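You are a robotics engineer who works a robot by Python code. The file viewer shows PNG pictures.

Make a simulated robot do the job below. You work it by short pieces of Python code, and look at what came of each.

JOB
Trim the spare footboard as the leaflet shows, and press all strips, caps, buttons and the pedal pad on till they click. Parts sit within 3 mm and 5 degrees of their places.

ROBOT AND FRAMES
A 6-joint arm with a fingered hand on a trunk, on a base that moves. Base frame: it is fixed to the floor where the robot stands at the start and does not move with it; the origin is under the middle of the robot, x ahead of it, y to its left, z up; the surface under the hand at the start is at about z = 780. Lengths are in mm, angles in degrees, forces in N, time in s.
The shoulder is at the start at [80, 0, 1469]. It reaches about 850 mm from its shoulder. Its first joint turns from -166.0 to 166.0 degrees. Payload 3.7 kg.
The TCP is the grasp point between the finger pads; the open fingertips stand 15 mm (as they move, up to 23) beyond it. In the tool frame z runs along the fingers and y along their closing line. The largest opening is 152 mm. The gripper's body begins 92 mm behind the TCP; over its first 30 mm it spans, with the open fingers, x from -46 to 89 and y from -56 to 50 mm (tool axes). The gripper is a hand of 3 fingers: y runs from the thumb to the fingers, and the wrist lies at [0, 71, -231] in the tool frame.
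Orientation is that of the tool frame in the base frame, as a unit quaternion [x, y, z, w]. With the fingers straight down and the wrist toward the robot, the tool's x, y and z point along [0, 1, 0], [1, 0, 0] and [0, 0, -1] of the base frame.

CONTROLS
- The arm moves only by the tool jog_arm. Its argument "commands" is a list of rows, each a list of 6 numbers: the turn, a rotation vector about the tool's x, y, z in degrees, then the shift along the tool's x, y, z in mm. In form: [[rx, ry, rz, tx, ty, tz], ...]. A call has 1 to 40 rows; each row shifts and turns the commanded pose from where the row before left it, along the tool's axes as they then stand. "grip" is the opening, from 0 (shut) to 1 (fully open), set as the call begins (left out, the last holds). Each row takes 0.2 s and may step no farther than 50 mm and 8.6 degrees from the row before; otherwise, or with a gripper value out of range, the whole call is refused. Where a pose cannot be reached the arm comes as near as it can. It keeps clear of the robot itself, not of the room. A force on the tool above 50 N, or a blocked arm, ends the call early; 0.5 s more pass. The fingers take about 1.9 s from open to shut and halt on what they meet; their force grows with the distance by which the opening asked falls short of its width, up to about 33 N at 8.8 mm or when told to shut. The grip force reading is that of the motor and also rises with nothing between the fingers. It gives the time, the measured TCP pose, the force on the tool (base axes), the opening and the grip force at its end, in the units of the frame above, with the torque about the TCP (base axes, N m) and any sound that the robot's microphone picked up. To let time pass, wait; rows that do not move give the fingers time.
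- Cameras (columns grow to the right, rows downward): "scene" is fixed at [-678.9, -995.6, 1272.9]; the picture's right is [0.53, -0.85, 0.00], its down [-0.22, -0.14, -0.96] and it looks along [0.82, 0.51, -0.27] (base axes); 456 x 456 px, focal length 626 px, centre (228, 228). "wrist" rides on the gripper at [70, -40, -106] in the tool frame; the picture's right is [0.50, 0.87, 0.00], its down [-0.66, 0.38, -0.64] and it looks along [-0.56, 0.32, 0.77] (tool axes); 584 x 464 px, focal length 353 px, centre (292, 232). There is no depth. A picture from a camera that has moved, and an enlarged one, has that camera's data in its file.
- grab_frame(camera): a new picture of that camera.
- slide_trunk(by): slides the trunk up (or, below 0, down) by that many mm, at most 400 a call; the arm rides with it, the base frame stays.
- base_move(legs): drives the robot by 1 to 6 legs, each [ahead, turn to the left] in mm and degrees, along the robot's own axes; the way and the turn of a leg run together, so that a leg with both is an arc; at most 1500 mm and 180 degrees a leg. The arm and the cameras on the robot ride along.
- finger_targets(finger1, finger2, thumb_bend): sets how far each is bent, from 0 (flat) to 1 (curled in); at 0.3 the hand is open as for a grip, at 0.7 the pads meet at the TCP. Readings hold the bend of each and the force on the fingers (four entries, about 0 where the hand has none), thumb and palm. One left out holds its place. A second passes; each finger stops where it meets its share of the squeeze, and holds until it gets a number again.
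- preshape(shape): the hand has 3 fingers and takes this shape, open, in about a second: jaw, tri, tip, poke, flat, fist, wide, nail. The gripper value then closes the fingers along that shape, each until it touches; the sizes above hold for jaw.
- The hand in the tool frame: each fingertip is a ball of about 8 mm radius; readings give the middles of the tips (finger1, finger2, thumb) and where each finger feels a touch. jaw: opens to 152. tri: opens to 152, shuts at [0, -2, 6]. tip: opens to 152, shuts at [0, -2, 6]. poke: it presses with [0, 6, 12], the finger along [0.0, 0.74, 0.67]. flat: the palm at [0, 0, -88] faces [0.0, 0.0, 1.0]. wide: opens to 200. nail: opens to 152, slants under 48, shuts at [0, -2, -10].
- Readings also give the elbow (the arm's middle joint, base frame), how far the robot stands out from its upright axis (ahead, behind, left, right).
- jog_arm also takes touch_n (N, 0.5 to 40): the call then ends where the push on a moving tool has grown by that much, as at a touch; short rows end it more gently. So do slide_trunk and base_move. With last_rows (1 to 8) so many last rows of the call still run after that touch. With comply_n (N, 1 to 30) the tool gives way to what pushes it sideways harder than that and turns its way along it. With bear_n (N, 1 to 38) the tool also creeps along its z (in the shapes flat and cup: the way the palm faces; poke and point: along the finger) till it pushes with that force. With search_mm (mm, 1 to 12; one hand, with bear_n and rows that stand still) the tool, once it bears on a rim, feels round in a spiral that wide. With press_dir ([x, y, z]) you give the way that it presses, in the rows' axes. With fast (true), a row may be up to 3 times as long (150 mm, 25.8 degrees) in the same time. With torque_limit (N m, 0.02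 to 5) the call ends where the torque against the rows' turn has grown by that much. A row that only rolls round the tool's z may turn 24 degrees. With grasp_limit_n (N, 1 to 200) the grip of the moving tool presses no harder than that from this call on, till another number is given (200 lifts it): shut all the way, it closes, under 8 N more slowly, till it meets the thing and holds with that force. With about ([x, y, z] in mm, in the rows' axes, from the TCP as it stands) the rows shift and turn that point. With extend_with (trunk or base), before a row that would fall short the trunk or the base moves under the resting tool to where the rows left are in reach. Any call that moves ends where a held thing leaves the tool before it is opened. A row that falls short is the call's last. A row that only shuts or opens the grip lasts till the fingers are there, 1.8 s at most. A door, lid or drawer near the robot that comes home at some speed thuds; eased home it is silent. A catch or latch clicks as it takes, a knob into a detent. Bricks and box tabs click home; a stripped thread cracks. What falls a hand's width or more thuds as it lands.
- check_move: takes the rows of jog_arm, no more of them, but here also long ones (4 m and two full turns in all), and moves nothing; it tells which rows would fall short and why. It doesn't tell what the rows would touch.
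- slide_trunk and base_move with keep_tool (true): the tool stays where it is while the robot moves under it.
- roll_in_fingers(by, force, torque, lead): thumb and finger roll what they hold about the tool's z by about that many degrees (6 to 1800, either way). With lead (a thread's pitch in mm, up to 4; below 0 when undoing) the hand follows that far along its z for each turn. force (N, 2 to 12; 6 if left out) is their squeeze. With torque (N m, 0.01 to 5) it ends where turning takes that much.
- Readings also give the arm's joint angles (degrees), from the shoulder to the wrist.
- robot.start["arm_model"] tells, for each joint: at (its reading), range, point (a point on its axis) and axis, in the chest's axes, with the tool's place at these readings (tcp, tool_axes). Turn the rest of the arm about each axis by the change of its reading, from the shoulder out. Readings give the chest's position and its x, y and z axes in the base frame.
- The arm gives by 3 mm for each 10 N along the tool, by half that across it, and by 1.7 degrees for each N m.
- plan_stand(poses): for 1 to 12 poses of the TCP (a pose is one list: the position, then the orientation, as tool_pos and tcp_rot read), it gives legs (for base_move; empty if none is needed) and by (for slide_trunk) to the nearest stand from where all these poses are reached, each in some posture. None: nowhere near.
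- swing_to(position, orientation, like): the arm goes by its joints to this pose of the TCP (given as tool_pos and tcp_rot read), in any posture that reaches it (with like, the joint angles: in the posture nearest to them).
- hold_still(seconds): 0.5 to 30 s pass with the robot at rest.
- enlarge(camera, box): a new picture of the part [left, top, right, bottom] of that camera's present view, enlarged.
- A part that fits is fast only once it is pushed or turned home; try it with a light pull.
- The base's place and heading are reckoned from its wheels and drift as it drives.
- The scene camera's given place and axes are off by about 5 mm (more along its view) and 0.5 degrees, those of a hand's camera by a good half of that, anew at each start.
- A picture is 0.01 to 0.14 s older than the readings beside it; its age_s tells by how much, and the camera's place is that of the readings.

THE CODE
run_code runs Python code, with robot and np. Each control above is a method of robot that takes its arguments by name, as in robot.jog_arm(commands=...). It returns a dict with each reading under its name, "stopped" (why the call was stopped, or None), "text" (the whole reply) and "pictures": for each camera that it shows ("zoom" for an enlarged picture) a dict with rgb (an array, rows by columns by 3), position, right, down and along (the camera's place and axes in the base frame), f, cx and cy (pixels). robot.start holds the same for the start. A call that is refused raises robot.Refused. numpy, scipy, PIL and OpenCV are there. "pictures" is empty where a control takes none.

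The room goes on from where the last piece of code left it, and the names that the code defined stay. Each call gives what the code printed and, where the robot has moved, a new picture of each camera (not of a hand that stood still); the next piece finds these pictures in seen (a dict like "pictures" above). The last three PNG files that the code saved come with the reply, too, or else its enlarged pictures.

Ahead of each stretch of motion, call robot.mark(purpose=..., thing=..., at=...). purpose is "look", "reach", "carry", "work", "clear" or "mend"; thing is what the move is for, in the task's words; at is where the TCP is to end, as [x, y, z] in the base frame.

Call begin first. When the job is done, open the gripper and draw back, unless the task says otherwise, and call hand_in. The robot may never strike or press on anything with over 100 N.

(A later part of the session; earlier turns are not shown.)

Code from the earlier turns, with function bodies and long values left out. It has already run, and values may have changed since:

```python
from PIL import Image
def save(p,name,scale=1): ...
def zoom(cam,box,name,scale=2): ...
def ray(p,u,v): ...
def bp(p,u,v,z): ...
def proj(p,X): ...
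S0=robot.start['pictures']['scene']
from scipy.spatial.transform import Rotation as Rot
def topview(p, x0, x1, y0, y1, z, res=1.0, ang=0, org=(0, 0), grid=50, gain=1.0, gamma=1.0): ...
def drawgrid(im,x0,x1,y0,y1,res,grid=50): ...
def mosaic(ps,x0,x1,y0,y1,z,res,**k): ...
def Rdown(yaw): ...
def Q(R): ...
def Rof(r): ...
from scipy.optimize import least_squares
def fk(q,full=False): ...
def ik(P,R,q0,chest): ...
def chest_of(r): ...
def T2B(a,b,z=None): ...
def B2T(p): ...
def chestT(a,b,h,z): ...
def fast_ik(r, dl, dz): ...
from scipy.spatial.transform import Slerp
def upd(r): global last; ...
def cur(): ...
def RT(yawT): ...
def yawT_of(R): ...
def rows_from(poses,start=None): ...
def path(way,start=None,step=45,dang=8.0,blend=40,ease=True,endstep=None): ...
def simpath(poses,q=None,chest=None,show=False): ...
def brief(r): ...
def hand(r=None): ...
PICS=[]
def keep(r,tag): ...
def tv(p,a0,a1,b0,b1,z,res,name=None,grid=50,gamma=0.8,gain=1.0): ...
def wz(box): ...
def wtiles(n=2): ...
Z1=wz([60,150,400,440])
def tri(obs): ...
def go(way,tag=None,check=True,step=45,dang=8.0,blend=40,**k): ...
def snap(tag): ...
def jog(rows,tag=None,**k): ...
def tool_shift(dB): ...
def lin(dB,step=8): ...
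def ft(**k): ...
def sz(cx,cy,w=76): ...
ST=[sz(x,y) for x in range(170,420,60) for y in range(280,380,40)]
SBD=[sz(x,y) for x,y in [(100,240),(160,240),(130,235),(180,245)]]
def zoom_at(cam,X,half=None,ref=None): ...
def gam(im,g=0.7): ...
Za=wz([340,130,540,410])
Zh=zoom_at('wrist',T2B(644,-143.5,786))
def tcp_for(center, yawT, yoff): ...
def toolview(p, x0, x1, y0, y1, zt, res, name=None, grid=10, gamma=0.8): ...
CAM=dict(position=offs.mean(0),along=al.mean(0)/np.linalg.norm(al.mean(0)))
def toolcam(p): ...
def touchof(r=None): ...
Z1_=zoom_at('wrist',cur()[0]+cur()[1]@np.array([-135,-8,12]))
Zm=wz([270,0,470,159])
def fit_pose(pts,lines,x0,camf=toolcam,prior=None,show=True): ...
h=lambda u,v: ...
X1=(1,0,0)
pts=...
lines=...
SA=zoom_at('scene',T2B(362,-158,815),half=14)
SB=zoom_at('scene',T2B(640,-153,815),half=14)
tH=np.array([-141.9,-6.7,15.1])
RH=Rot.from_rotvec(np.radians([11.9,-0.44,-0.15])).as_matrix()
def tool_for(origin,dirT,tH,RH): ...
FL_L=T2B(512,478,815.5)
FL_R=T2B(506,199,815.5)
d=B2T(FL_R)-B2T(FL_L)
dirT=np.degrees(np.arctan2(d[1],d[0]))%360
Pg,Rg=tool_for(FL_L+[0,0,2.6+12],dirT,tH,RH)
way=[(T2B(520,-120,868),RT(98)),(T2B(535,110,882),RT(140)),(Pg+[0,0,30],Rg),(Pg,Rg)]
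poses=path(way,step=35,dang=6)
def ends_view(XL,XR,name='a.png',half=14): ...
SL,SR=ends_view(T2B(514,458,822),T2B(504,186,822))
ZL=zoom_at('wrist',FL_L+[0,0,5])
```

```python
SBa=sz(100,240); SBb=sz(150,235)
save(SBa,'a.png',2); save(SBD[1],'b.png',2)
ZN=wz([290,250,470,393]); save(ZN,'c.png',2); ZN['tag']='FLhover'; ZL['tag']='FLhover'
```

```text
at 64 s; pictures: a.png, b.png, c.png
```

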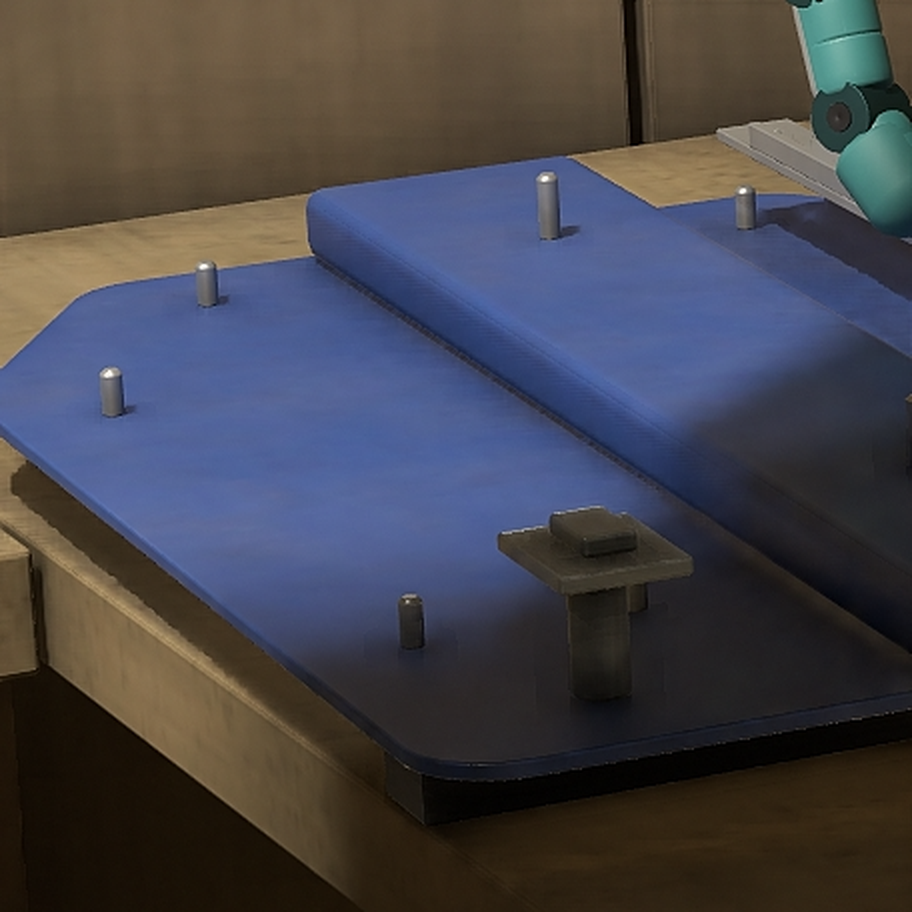

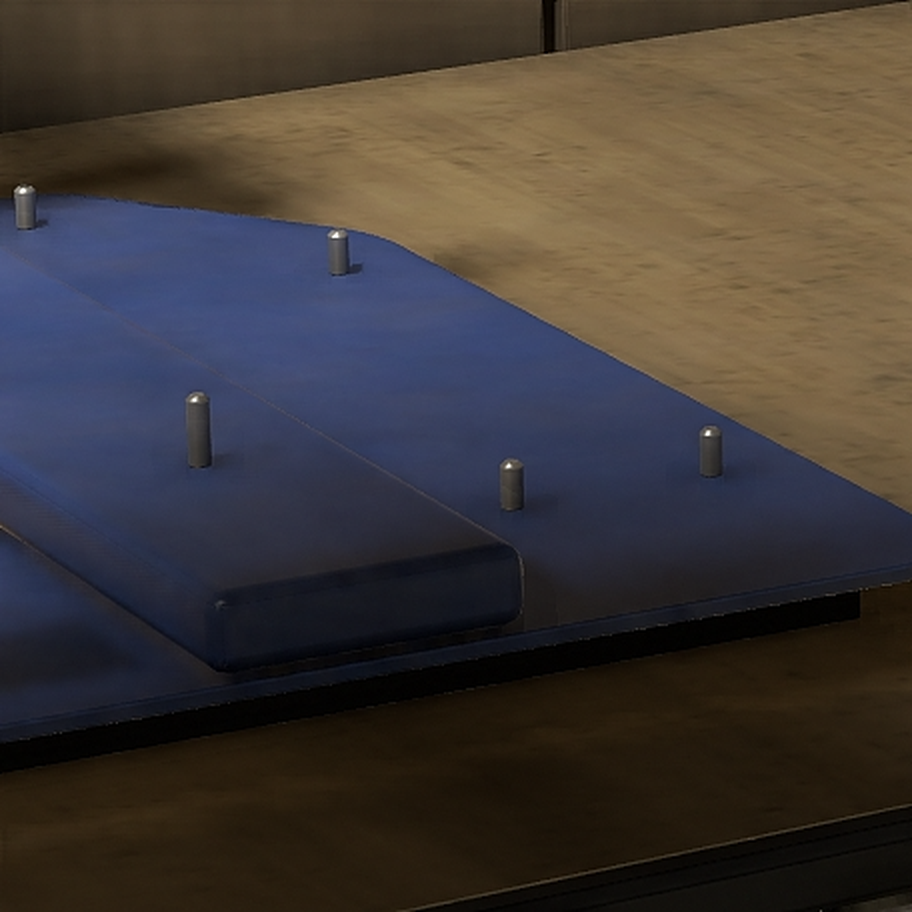

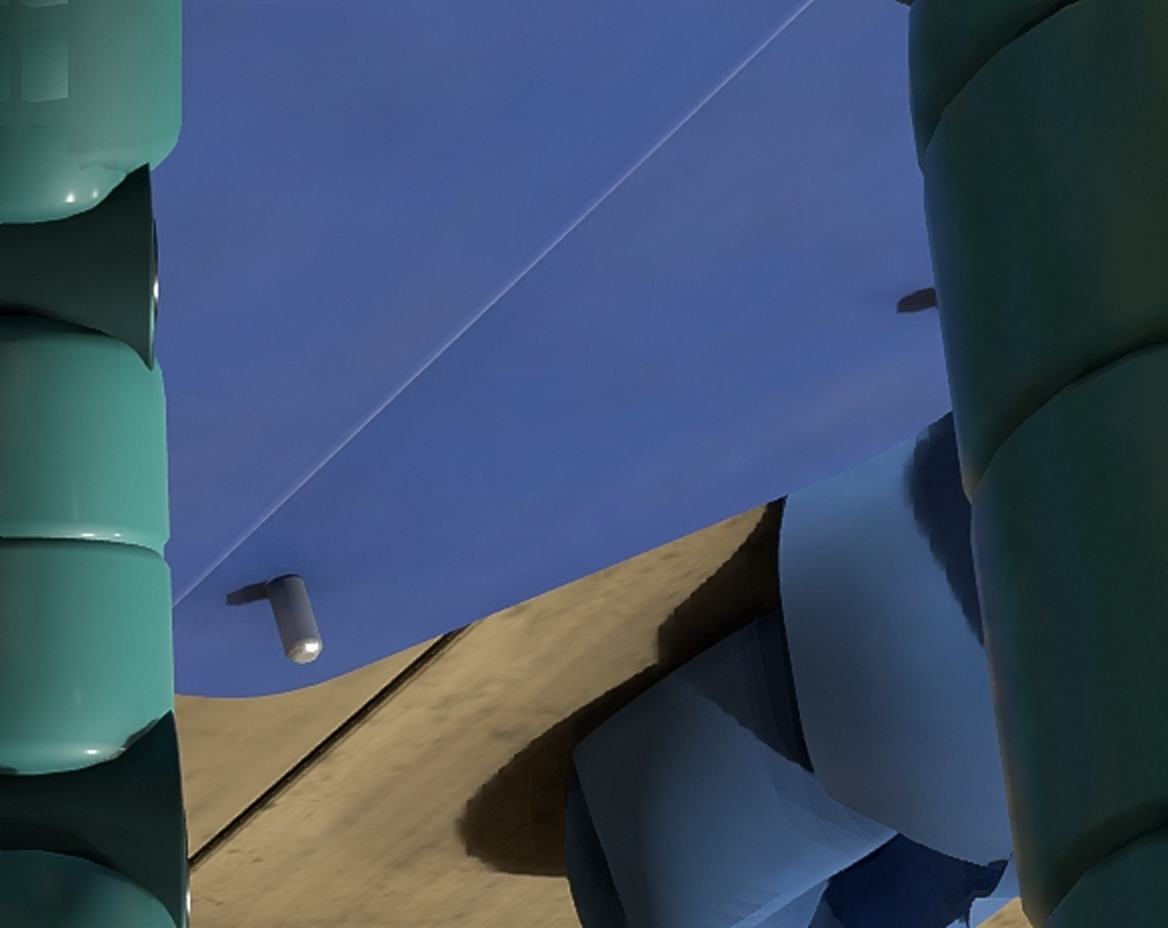

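```python
CR0=np.stack([CAM['right'],CAM['down'],CAM['along']],1); CP0=CAM['position'].copy()
def station(p):
    """fused tool pose from the TCP reading and the camera's reading"""
    Rc=np.stack([p['right'],p['down'],p['along']],1); Rc=Rot.from_matrix(Rc).as_matrix()
    R2=Rc@CR0.T; R=Rot.from_matrix([R2,p['R']]).mean().as_matrix()
    return (np.array(p['position'])-R@CP0+p['tcp'])/2,R
SR0=Rot.from_matrix(np.stack([S0['right'],S0['down'],S0['along']],1)).as_matrix(); SP0=np.array(S0['position'])
rv=lambda v:Rot.from_rotvec(np.radians(v)).as_matrix()
class Bundle:
    def __init__(s): s.val={}; s.pri={}; s.obs=[]; s.st={}
    def par(s,n,v,sig): s.val[n]=np.atleast_1d(np.array(v,float)); s.pri[n]=(s.val[n].copy(),np.broadcast_to(np.array(sig,float),s.val[n].shape).copy())
    def addst(s,name,p): s.st[name]=station(p); s.par('st_'+name,np.zeros(6),[.6,.6,.6,.1,.1,.1])
    def tool(s,V,name):
        P,R=s.st[name]; d=V['st_'+name]; return P+d[:3],rv(d[3:])@R
    def cam(s,V,st,p):
        if st=='scene':
            d=V['scene']; Rz=rv([0,0,V['odo'][2]]); R=Rz@rv(d[3:])@SR0; P=Rz@(SP0+d[:3])+np.r_[V['odo'][:2],0]
        else:
            Pt,Rt=s.tool(V,st); d=V['wrist']; R=Rt@rv(d[3:])@CR0; P=Pt+Rt@(CP0+d[:3])
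        return dict(position=P,right=R[:,0],down=R[:,1],along=R[:,2],f=p['f'],cx=p['cx'],cy=p['cy'])
    def pt(s,st,p,uv,fn,sig=0.2,tag=''): s.obs.append(('p',st,p,np.array(uv,float),fn,sig,tag))
    def ln(s,st,p,uv,fn,sig=0.2,tag=''): s.obs.append(('l',st,p,np.array(uv,float),fn,sig,tag))
    def eq(s,fn,sig,tag=''): s.obs.append(('e',None,None,None,fn,sig,tag))
    def res(s,V):
        out=[]; cache={}
        for k,st,p,uv,fn,sig,tag in s.obs:
            if k=='e': out.append(np.atleast_1d(fn(V))/sig); continue
            key=(st,id(p))
            if key not in cache: cache[key]=s.cam(V,st,p)
            c=cache[key]
            if k=='p':
                X=fn(V); out.append((proj(c,X)-uv)*((X-c['position'])@c['along'])/c['f']/sig)
            else:
                A,D=fn(V); o,d=ray(c,*uv); n=np.cross(d,D); out.append(np.array([(A-o)@n/np.linalg.norm(n)])/sig)
        return out
    def solve(s,free=None,show=2.5):
        names=[n for n in s.val if free is None or n in free]; idx=np.cumsum([0]+[len(s.val[n]) for n in names])
        def un(x):
            V=dict(s.val); V.update({n:x[idx[i]:idx[i+1]] for i,n in enumerate(names)}); return V
        def f(x):
            V=un(x); return np.concatenate(s.res(V)+[(V[n]-s.pri[n][0])/s.pri[n][1] for n in names])
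        r=least_squares(f,np.concatenate([s.val[n] for n in names]),x_scale='jac',max_nfev=15)
        s.val=un(r.x); s.C=np.linalg.inv(r.jac.T@r.jac); s._x=r.x; s._un=un
        rs=s.res(s.val); print('rms',np.sqrt(np.mean(np.concatenate(rs)**2)).round(2))
        for o,e in zip(s.obs,rs):
            if np.abs(e).max()>show: print('  ',o[1],o[6],(e*o[5]).round(2))
    def sig(s,fn):
        y=fn(s.val); J=np.array([(fn(s._un(s._x+1e-3*e))-y)/1e-3 for e in np.eye(len(s._x))]).T
        return y,np.sqrt(np.diag(J@s.C@J.T))
B=Bundle()
B.par('scene',np.zeros(6),[5,5,5,.4,.4,.4]); B.par('odo',[0,0,1.0],[4,4,1]); B.par('wrist',np.zeros(6),[2,2,2,.25,.25,.25])
B.par('board',[437,200,-2.0,804.2],[30,30,5,0.7]); B.par('board0',[636,322,-1.3],[30,30,5])
B.par('dims',[68,117,280,200,8,228,11.5,17,17.5],[5,5,5,5,5,5,2,2,2])  # wL wS Llong Lshort M0 M1 hS hRidge hM
def bpt(V,u,v,z,key='board'):
    a,b,ps=V[key][:3]; c,s=np.cos(np.radians(ps)),np.sin(np.radians(ps))
    return T2B(a+c*u-s*v,b+s*u+c*v,V['board'][3]+z)
def stud(V,n,top=True,key='board'):
    wL,wS,LL,LS,M0,M1,hS,hR,hM=V['dims']
    if n[0]=='M': return bpt(V,0,M0 if n[-1]=='R' else M1,hR+(hM if top else 0),key)
    u=(wL if n[1]=='L' else wS)*(1 if n[0]=='F' else -1); v=0 if n[-1]=='R' else (LL if n[1]=='L' else LS)
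    return bpt(V,u,v,hS if top else 0,key)
def addstuds(st,p,d,key='board',k=2,sig=0.25):
    for n,uv in d.items():
        top=not n.endswith('b'); nn=n.rstrip('b')
        B.pt(st,p,np.array(uv)/k,(lambda V,nn=nn,top=top:stud(V,nn,top,key)),sig,n)
addstuds('scene',SBa,dict(NS_L=(111,369),NS_Lb=(113,413),NL_L=(206,263),NL_Lb=(208,303),M_L=(547,173),M_Lb=(549,236),FL_L=(745,188),FL_Lb=(747,227),NS_R=(410,596),NS_Rb=(412,645),NL_Rb=(637,609)))
addstuds('scene',SBD[1],dict(FS_L=(338,230),FS_Lb=(339,272),M_R=(198,393),M_Rb=(200,464),FL_R=(512,460),FL_Rb=(512,507),FS_R=(710,427),FS_Rb=(711,474)))
addstuds('scene',SR,dict(FL_R=(1024-684,399),FL_Rb=(1026-684,491)),k=1.5,sig=.2); addstuds('scene',SL,dict(FL_L=(346,388),FL_Lb=(348,468)),k=1.5,sig=.2)
B.addst('bv',Za); addstuds('bv',Za,dict(FS_R=(543,161),FL_R=(785,144),FS_L=(481,711),FL_L=(603,833)),sig=.35)
B.addst('o1',Z1); addstuds('o1',Z1,dict(FS_R=(100,485),FL_R=(263,461),M_R=(500,517),NL_R=(760,384),NS_R=(951,354),FS_L=(405,812),FL_L=(591,886),NL_L=(911,853),NS_L=(1014,746),M_Rb=(510,472),NS_Rb=(945,329)),key='board0',sig=.4)
prh=[p for p in PICS if p['tag']=='ridgehover'][0]
B.addst('rh',prh); addstuds('rh',prh,dict(M_R=(279.5,145),NS_R=(479,211),NL_R=(412,173),FL_R=(131,7)),key='board0',k=1,sig=.5)
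B.addst('h1',ZN); addstuds('h1',ZN,dict(NL_L=(306,653),NL_Lb=(285,583)),sig=.25)
# channel in the hand
B.addst('lift1',Z1_); B.par('rail1',[-142,-6.7,15,12,0,0],[10,5,5,10,3,3]); B.par('rdim',[9.5,11,12,6.6,2.6],[.2,.3,.5,.3,.2])
def inhand(V,part,st,M):
    P,R=B.tool(V,st); x=V[part]; return P+R@(x[:3]+rv(x[3:])@np.array(M,float))
def indir(V,part,st,D):
    P,R=B.tool(V,st); return R@rv(V[part][3:])@np.array(D,float)
def railM(V,n,Lk):
    w,e,we,hw,t=V['rdim']; L=V['dims'][Lk]
    return {'h':(0,0,0),'c-':(-e,-w,0),'c+':(-e,w,0),'w-':(we,-w,-hw),'w+':(we,w,-hw),'b-':(-e,-w,t),'b+':(-e,w,t),
            'H':(L,0,0),'C-':(L+e,-w,0),'C+':(L+e,w,0),'B-':(L+e,-w,t),'B+':(L+e,w,t),'W-':(L-we,-w,-hw),'W+':(L-we,w,-hw)}[n]
def addrail(camst,st,p,part,pts={},lines=[],k=2,Lk=2,sig=.2):
    for n,uv in pts.items(): B.pt(camst,p,np.array(uv)/k,(lambda V,n=n:inhand(V,part,st,railM(V,n,Lk))),sig,part+n)
    for n,uv in lines: B.ln(camst,p,np.array(uv)/k,(lambda V,n=n:(inhand(V,part,st,railM(V,n,Lk)),indir(V,part,st,X1))),sig,part+'line'+n)
addrail('lift1','lift1',Z1_,'rail1',{'c-':(340,548),'c+':(697,573),'h':(583,461),'w-':(450,450),'w+':(838,480)},[('w+',(1168,15)),('w-',(718,0)),('b-',(620,0))])
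addrail('lift1','lift1',Zm,'rail1',{},[('w+',(982,0)),('w+',(345,905)),('w-',(568,0)),('w-',(15,925)),('b-',(478,0)),('b-',(0,833))])
addrail('h1','h1',ZL,'rail1',{'c-':(305,655),'c+':(668,675),'h':(550,567),'w-':(422,555),'w+':(808,583)})
addrail('scene','lift1',SA,'rail1',{'H':(209,231),'C-':(177,262),'C+':(101,238)},k=1,sig=.25)
addrail('scene','lift1',SB,'rail1',{'h':(672-456,235),'c-':(775-456,228)},k=1,sig=.25)
addrail('scene','h1',SR,'rail1',{'H':(1073-684,259),'C+':(1041-684,296),'C-':(1197-684,268),'B+':(1042-684,320),'W-':(1107-684,168),'W+':(951-684,196)},k=1.5)
addrail('scene','h1',SL,'rail1',{'c+':(291,275),'b+':(292,295),'w+':(356,264)},k=1.5,sig=.25)
# the hole seen on the tray
B.par('P1',T2B(642,-144,787),[20,20,1.0])
B.addst('r2h',Zh); B.pt('r2h',Zh,h(583,460),lambda V:V['P1'],.2,'P1')
pp=[p for p in PICS if p['tag']=='rail2pre'][-1]; B.addst('r2p',pp); B.pt('r2p',pp,(175.5,328.5),lambda V:V['P1'],.5,'P1')
import time; t=time.time(); B.solve(); print(time.time()-t)
for n in ('scene','odo','wrist','board','dims','rdim','rail1','st_h1'): print(n,B.val[n])
def err1(V,part,st,nL,nR,Lk=2):
    return np.r_[B2T(inhand(V,part,st,railM(V,'h',Lk))-stud(V,nL)),B2T(inhand(V,part,st,railM(V,'H',Lk))-stud(V,nR))]
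print(B.sig(lambda V:err1(V,'rail1','h1','FL_L','FL_R')))
```

```text
rms 0.67
4.133754014968872
scene [-1.23 -2.88  1.36  0.2   0.13 -0.05]
odo [-0.75 -1.86  1.18]
wrist [ 0.1   0.34  0.01 -0.13  0.4   0.11]
board [436.04 202.15  -1.42 804.28]
dims [ 67.75 115.63 277.88 198.16   9.13 229.36  10.24  18.04  15.34]
rdim [ 9.31 10.68 11.46  6.12  2.68]
rail1 [-138.36   -6.85   14.91   12.09    0.03   -0.08]
st_h1 [ 0.18 -0.49 -0.01  0.04  0.03 -0.02]
(array([ 4.75, -5.71, 13.96,  3.96, -5.68, 16.43]), array([0.28, 0.58, 0.25, 0.35, 0.58, 0.25]))
at 64 s; pictures: none, as the robot has not moved
```

```python
def desired(V,part,nL,nR,hgt):
    A=stud(V,nL); C=stud(V,nR); d=B2T(C)-B2T(A); x=V[part]
    return tool_for(A+[0,0,hgt],np.degrees(np.arctan2(d[1],d[0])),x[:3],rv(x[3:]))
def relrows(frm,to,step=6,dang=3):
    n=max(1,int(np.ceil(max(np.linalg.norm(to[0]-frm[0])/step,np.degrees(Rot.from_matrix(frm[1].T@to[1]).magnitude())/dang))))
    sl=Slerp([0,1],Rot.from_matrix([frm[1],to[1]]))
    return rows_from([(frm[0]+(to[0]-frm[0])*i/n,sl(i/n).as_matrix()) for i in range(1,n+1)],frm)
frm=B.tool(B.val,'h1'); to=desired(B.val,'rail1','FL_L','FL_R',2.7+2.5)
rows=relrows(frm,to); print(np.round(rows,2))
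r=jog(rows+[[0]*6],tag='FLh2')
SL,SR=ends_view(T2B(514,458,818),T2B(504,186,818))
ZL=zoom_at('wrist',FL_L+[0,0,0]); save(ZL,'b.png',2)
ZN=wz([290,250,470,393]); save(ZN,'c.png',2)
```

```text
[[-0.02 -0.16 -0.09 -1.83  0.78  3.55]
 [-0.02 -0.16 -0.09 -1.82  0.77  3.56]
 [-0.02 -0.16 -0.09 -1.82  0.77  3.56]]
t 65.3 T [502.6 339.  835.4] yawT 178.66 tilt [-11.79   0.15] F [1.0, 1.0, -0.8] w 25.8 gf 7.9 stop None
    touch: [[13.4, 2.2, 13.4], [-13.4, 2.5, 13.0], [-0.2, -16.4, 6.7]] | joints allow a turn about the tool's z of: [40.0, -30.0]
at 65 s; pictures: scene, wrist, a.png, b.png, c.png
```

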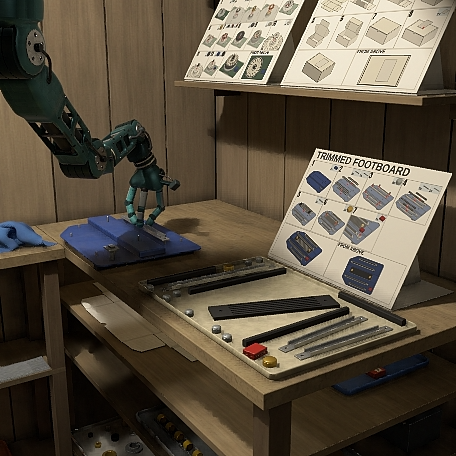

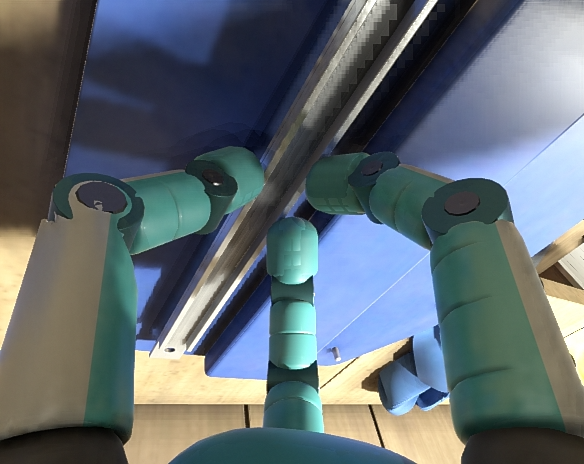

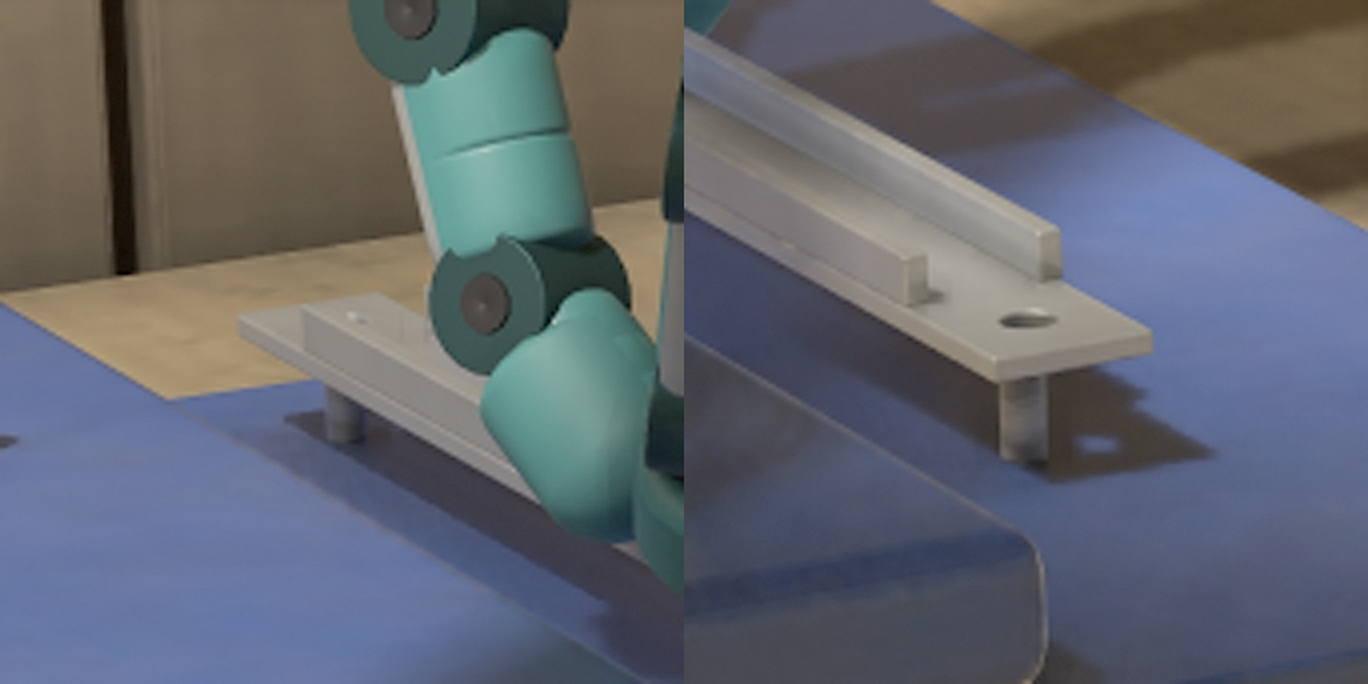

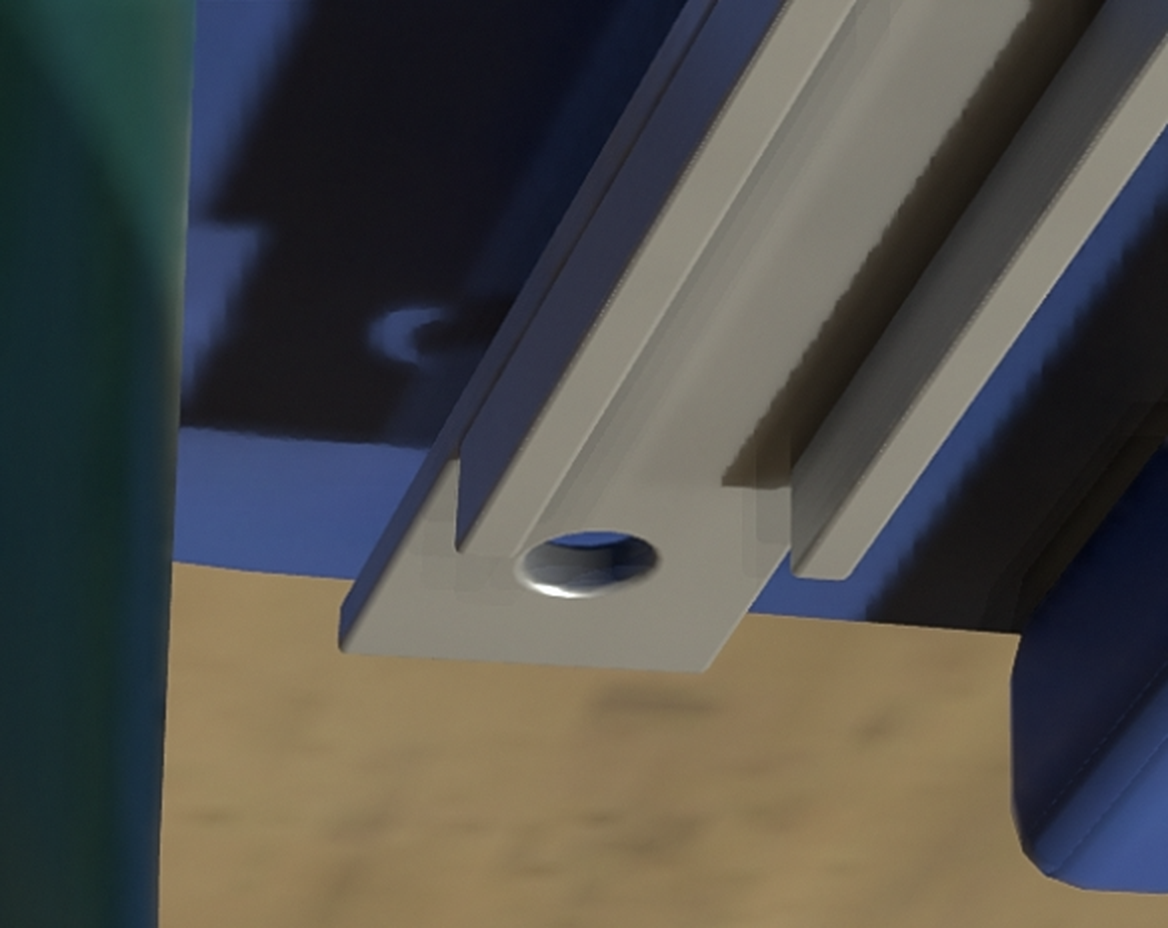

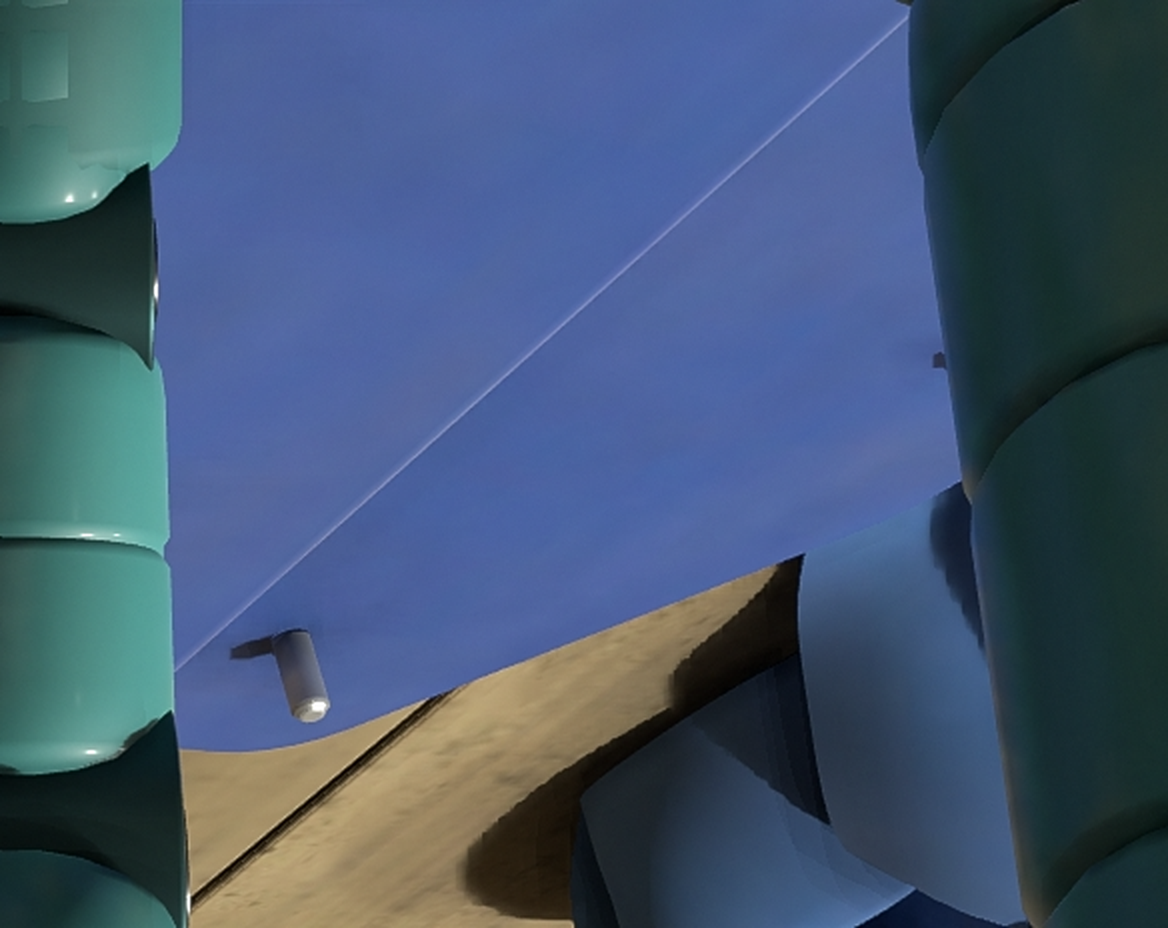

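```python
B.addst('h2',ZN); addstuds('h2',ZN,dict(NL_L=(313,712),NL_Lb=(290,638)),sig=.25)
addrail('h2','h2',ZL,'rail1',{'c-':(343,653),'c+':(707,672),'h':(589,564),'w-':(460,552),'w+':(847,579)})
addrail('scene','h2',SR,'rail1',{'H':(1028-684,319),'C+':(996-684,359),'C-':(1152-684,332),'B+':(997-684,381),'W-':(1059-684,229),'W+':(906-684,258)},k=1.5)
addrail('scene','h2',SL,'rail1',{'c+':(238,318),'b+':(239,337),'w+':(302,306)},k=1.5,sig=.25)
addstuds('scene',SR,dict(FL_Rb=(1024-684,457)),k=1.5,sig=.2); addstuds('scene',SL,dict(FL_Lb=(346,438)),k=1.5,sig=.2)
B.solve()
print(B.sig(lambda V:err1(V,'rail1','h2','FL_L','FL_R')))
for n in ('wrist','board','dims','rail1','st_h2'): print(n,B.val[n])
```

```text
rms 0.65
(array([-0.52, -1.35,  4.48,  0.57, -1.38,  5.12]), array([0.25, 0.52, 0.23, 0.31, 0.52, 0.23]))
wrist [ 0.02  0.36  0.11 -0.13  0.41  0.14]
board [436.03 202.36  -1.46 804.3 ]
dims [ 67.75 115.64 277.82 198.1    9.13 229.28  10.23  18.05  15.35]
rail1 [-137.81   -7.03   14.69   12.27    0.01   -0.05]
st_h2 [ 0.07 -0.37 -0.29  0.01 -0.03  0.01]
at 65 s; pictures: none, as the robot has not moved
```

```python
frm=B.tool(B.val,'h2'); to=desired(B.val,'rail1','FL_L','FL_R',2.7+1.0); to=(to[0]+T2B(0,-0.2,0),to[1])
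to2=(to[0]+[0,0,-9.5],to[1])
rows=relrows(frm,to)+[[0]*6]+relrows(to,to2,step=1.6); print(np.round(rows,2))
r=jog(rows,touch_n=2.5,tag='FLdown'); hand()
SL,SR=ends_view(T2B(514,458,815),T2B(504,186,815))
ZL=zoom_at('wrist',FL_L+[0,0,-5]); save(ZL,'b.png',2)
```

```text
[[-0.5  -0.18  0.19 -1.15 -0.31  1.02]
 [ 0.    0.    0.    0.    0.    0.  ]
 [-0.    0.   -0.    0.   -0.34  1.55]
 [ 0.    0.    0.    0.   -0.34  1.55]
 [ 0.    0.    0.    0.   -0.34  1.55]
 [ 0.    0.    0.    0.   -0.34  1.55]
 [ 0.    0.    0.    0.   -0.34  1.55]
 [ 0.    0.    0.    0.   -0.34  1.55]]
t 67.3 T [503.2 340.  824.8] yawT 178.59 tilt [-12.17   0.41] F [-0.4, -0.2, -1.4] w 25.8 gf 8.4 stop None
    touch: [[12.6, 2.6, 12.8], [-12.7, 2.3, 13.1], [0.1, -15.6, 6.4]] | joints allow a turn about the tool's z of: [40.0, -30.0]
   tips [[13.3, 8.2, 4.5], [-13.2, 7.9, 3.5], [-0.1, -20.4, 6.0]] ff [4.4, 4.3, 0.0, 0.1, 8.4, 0.0] bend [0.67, 0.67, 0.63] q [-51.4, 40.8, 0.0, 59.4, -19.1, -80.0, -135.9] chest z 1288.3 tq [0.03, -0.02, -0.04]
at 67 s; pictures: scene, wrist, a.png, b.png
```

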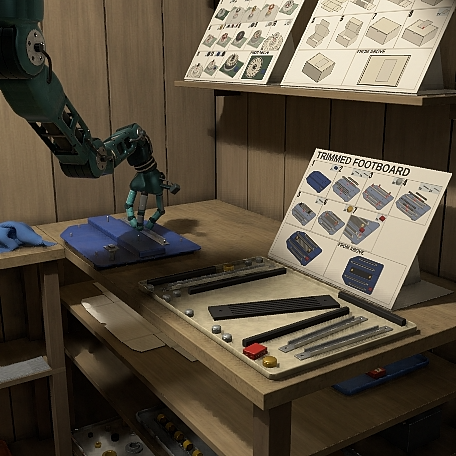

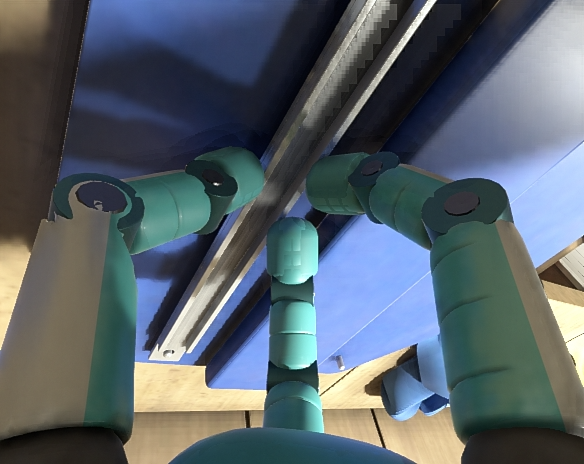

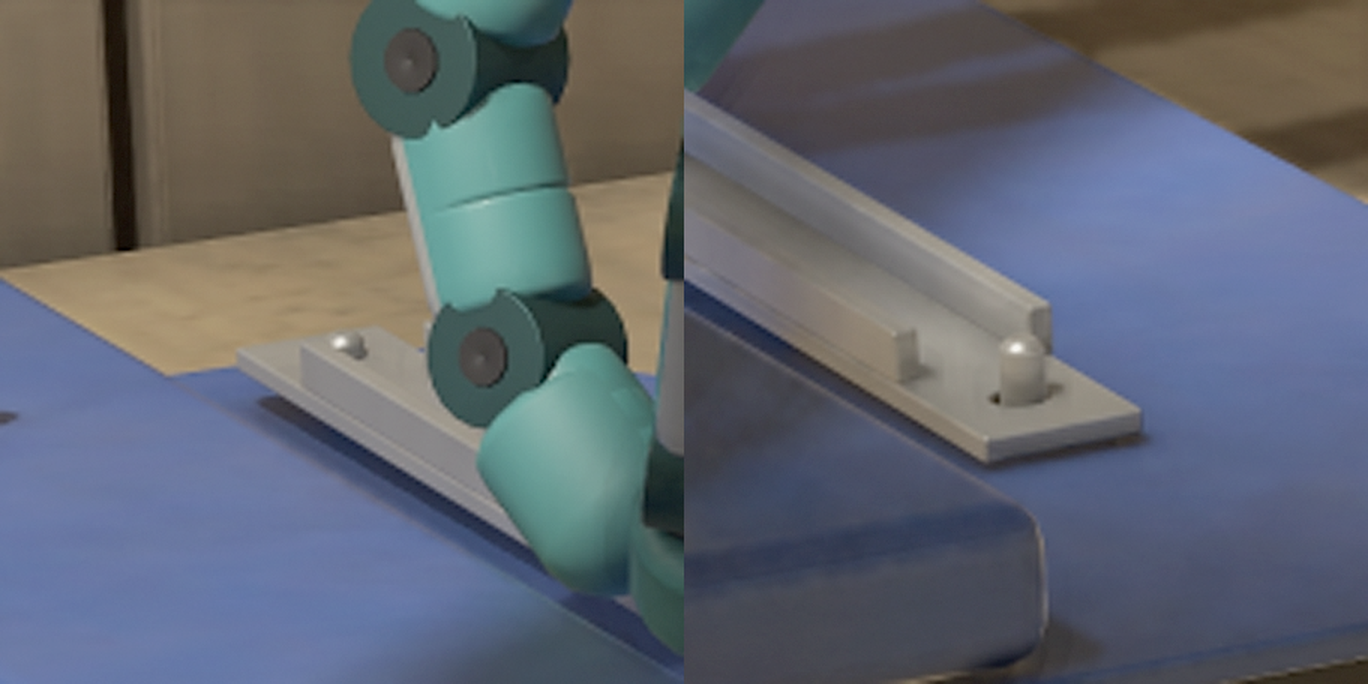

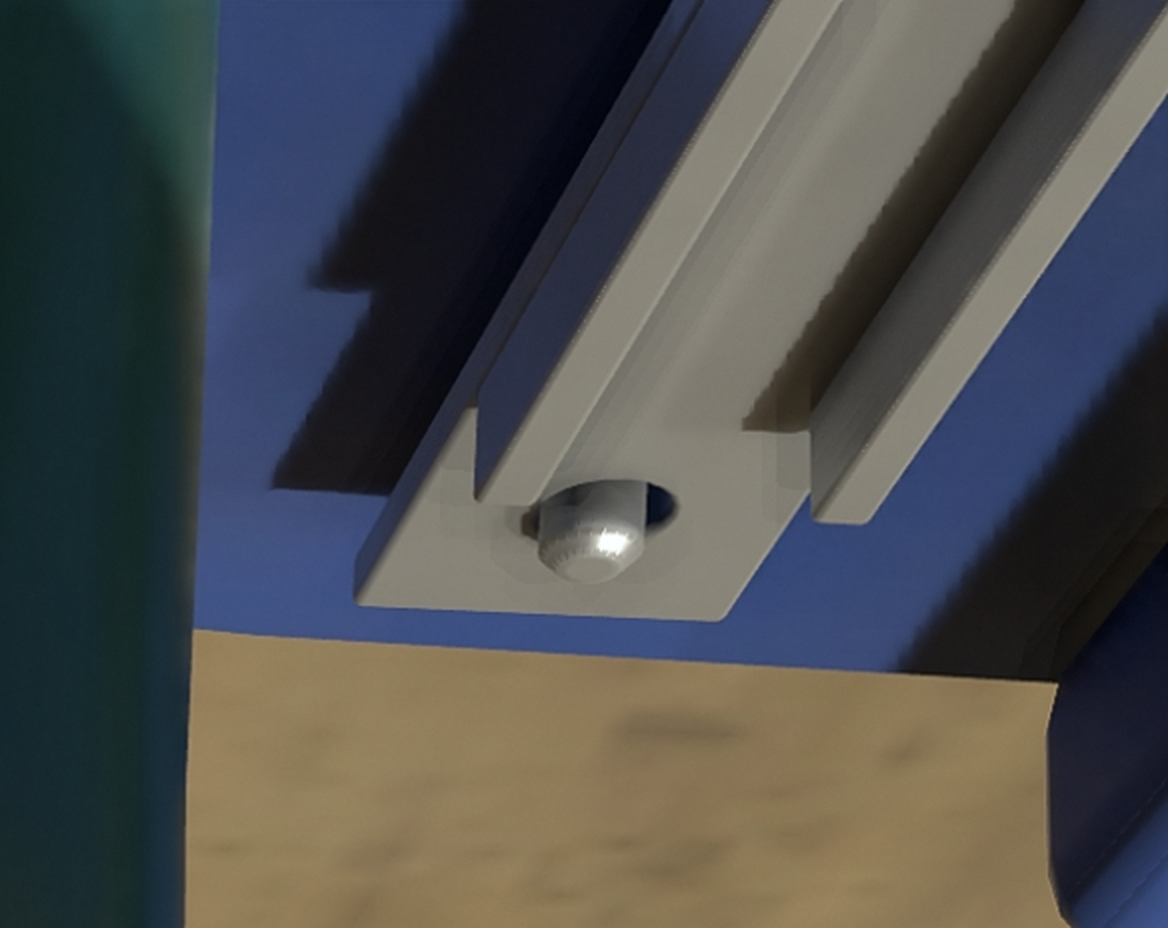

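```python
robot.mark(purpose='clear',thing='long channel',at=T2B(503,335,860).tolist())
r=jog(lin([0,0,-1.0])+[[0]*6]*2,grip=0.26); hand()
def calib(p):
    """picture with the calibrated camera pose"""
    V=B.val; q=dict(p)
    if p['f']==S0['f'] or p.get('cam')=='scene' or abs(p['position'][0]-SP0[0])<1e-3: q.update(B.cam(V,'scene',p))
    else:
        P,R=station(p); d=V['wrist']; Rc=R@rv(d[3:])@CR0; q.update(position=P+R@(CP0+d[:3]),right=Rc[:,0],down=Rc[:,1],along=Rc[:,2])
    return q
SL,SR=ends_view(T2B(514,458,815),T2B(504,186,815))
im1=tv([calib(S0)]+[calib(s) for s in ST],330,700,-140,40,785,0.4,grid=20,gamma=0.5)
im2=tv(calib([p for p in PICS if p['tag']=='rail2hover'][0]),330,700,-140,40,793,0.4,grid=20)
im3=tv(calib([p for p in PICS if p['tag']=='rail2pre'][0]),330,700,-140,40,793,0.4,grid=20)
Image.fromarray(np.hstack([im1,im2,im3])).save('b.png')
```

```text
t 68.3 T [503.  340.3 824.7] yawT 178.76 tilt [-12.02   0.43] F [-1.4, 0.6, 1.7] w 40.0 gf 0.0 stop None
    mean force: [0.2, 0.19, 1.0] | touch: [-, -, [1.2, -30.3, 15.5]] | joints allow a turn about the tool's z of: [40.0, -30.0]
   tips [[24.0, 13.9, 6.1], [-23.9, 13.5, 6.0], [-0.1, -28.0, 6.0]] ff [0.0, 0.1, 0.1, 0.1, 2.2, 0.0] bend [0.59, 0.6, 0.59] q [-51.4, 40.8, 0.0, 59.2, -19.2, -79.8, -135.8] chest z 1288.3 tq [0.0, -0.02, 0.0]
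at 68 s; pictures: scene, wrist, a.png, b.png
```

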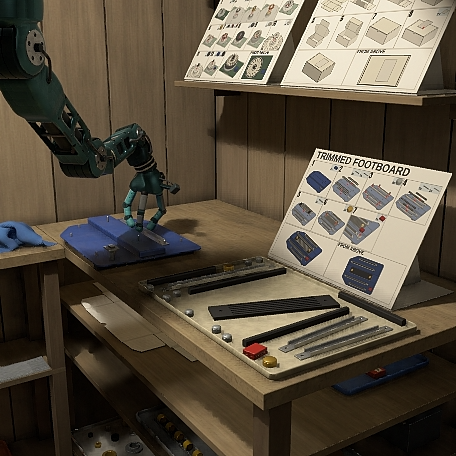

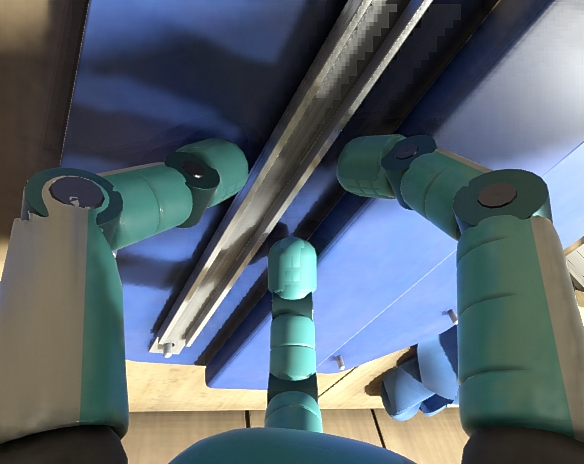

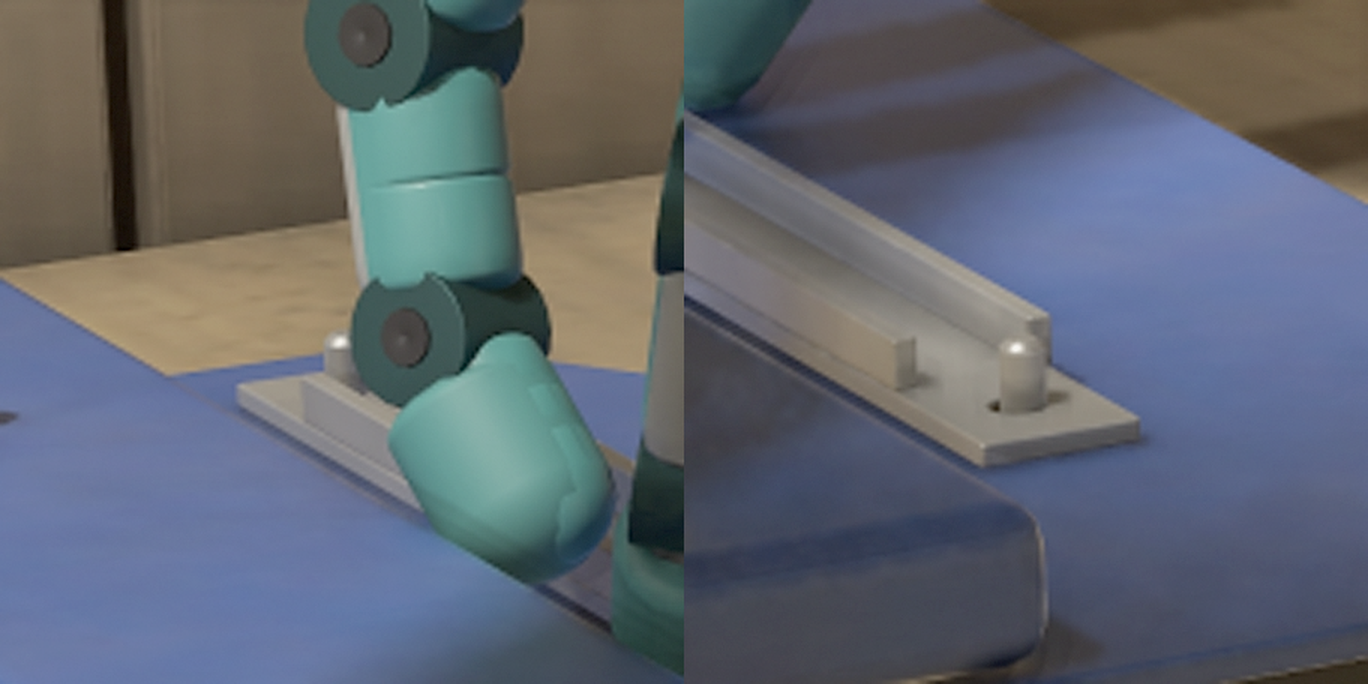

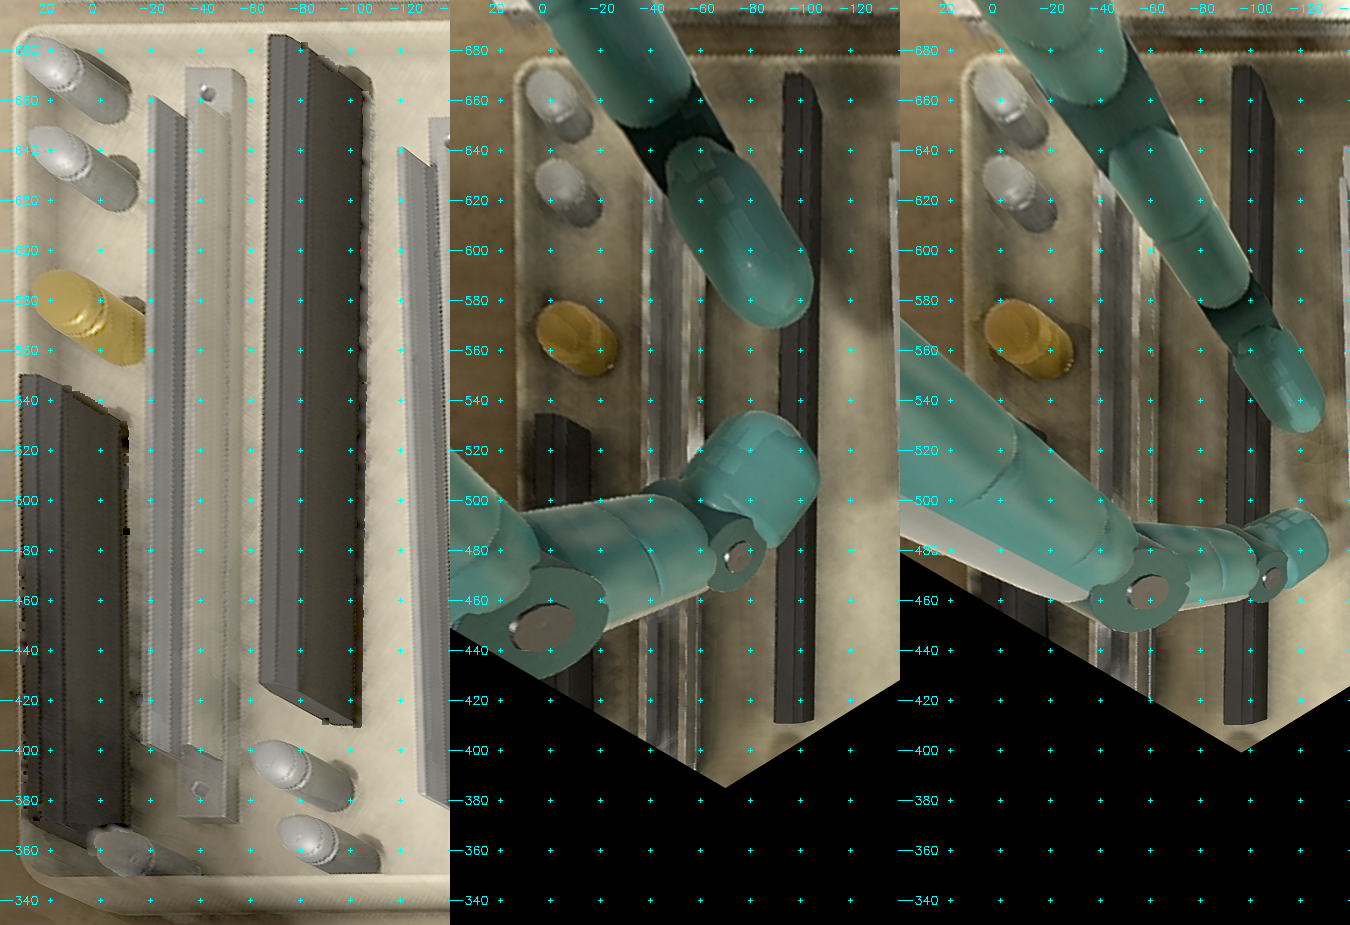

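```python
P,R=cur()
robot.mark(purpose='reach',thing='second long channel',at=T2B(513,-40,800).tolist())
g=tcp_for((513,-46.5),89.3,-6.3)
r=go([(P+[0,0,45],R),(T2B(520,150,875),RT(138)),(T2B(g[0],g[1],850),RT(89.3)),(T2B(g[0],g[1],822),RT(89.3))],tag='rail1pre',step=40); hand()
r=upd(robot.hold_still(seconds=0.5)); p=snap('rail1pre')
def toolcam(p):
    d=B.val['wrist']; Rc=rv(d[3:])@CR0
    return dict(position=CP0+d[:3],right=Rc[:,0],down=Rc[:,1],along=Rc[:,2],f=p['f'],cx=p['cx'],cy=p['cy'])
toolview(p,-170,90,-70,60,station(p)[0][2]-793.3,0.25,'a.png'); print(B2T(station(p)[0]))
```

```text
t 71.9 T [507.8 -38.8 822.4] yawT 88.87 tilt [-0.56 -0.12] F [0.6, 0.6, 0.6] w 39.3 gf 0.0 stop None
    joints allow a turn about the tool's z of: [0.0, -80.0]
   tips [[25.1, 13.8, 5.8], [-23.9, 13.5, 6.0], [-0.1, -28.0, 6.0]] ff [0.0, 0.0, 0.0, 0.0, 0.0, 0.0] bend [0.59, 0.6, 0.6] q [-14.2, 20.8, 0.0, 92.1, -43.5, -112.0, -100.8] chest z 1288.3 tq [0.01, 0.02, -0.02]
[508.49 -38.78 821.87]
at 72 s; pictures: scene, wrist, a.png
```

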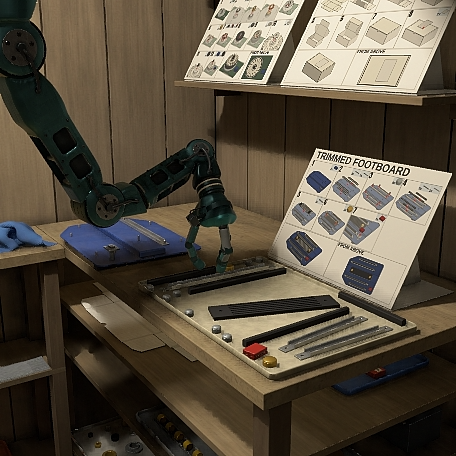

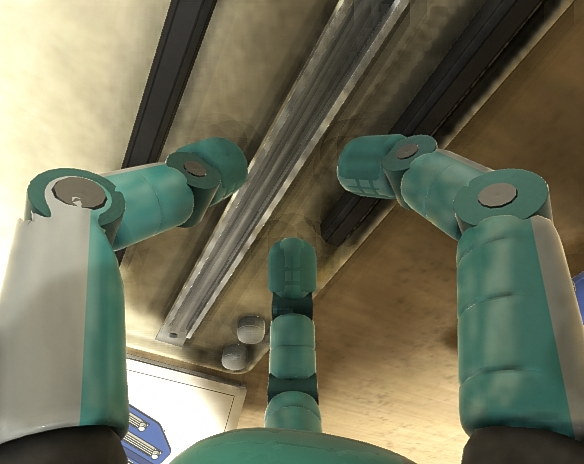

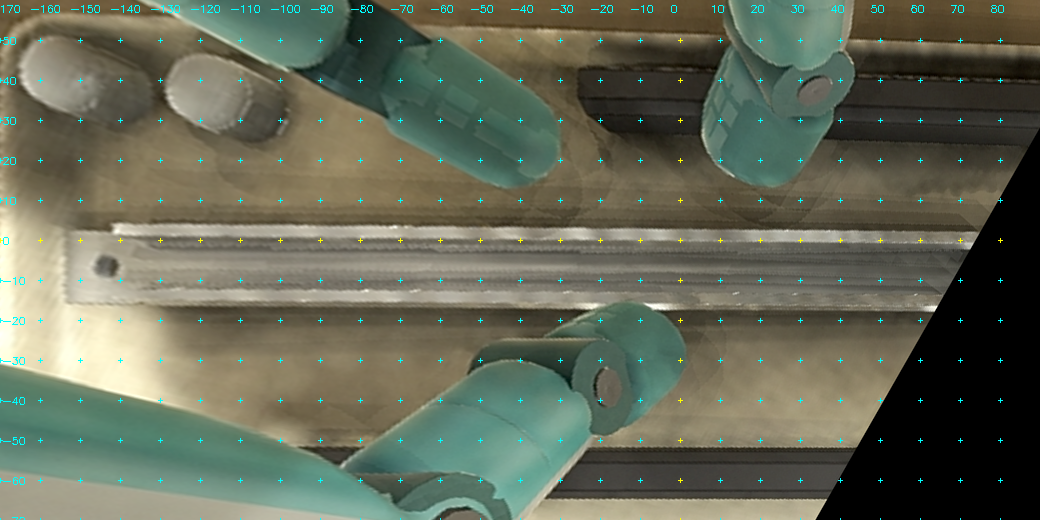

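```python
r=jog([[0,0,0,0,-0.5,6],[0,0,0,0,0,6]]+[[0,0,0,0,0,2]]*7,touch_n=4,tag='rail1touch'); hand()
toolview(PICS[-1],-170,90,-70,60,7,0.25,'a.png')
```

```text
t 74.9 T [510.5 -38.9 799.5] yawT 88.89 tilt [-0.47  0.02] F [-0.3, 0.1, 1.7] w 39.4 gf 0.1 stop stopped in row 9: the force on the tool changed by as much as was asked; the commanded pose now lies on the row's line, as far along as the tool got
    touch: [-, [-23.3, 11.9, 16.5], -] | joints allow a turn about the tool's z of: [10.0, -80.0] | stopped in row 9: the force on the tool changed by as much as was asked; the commanded pose now lies on the row's line, as far along as the tool got
   tips [[25.1, 13.8, 5.8], [-23.9, 13.5, 6.0], [-0.1, -28.0, 6.0]] ff [0.1, 0.8, 0.0, 0.1, 0.0, 0.1] bend [0.59, 0.6, 0.6] q [-14.1, 20.1, 0.0, 88.3, -42.4, -108.6, -97.6] chest z 1288.2 tq [0.0, -0.03, -0.02]
at 75 s; pictures: scene, wrist, a.png
```

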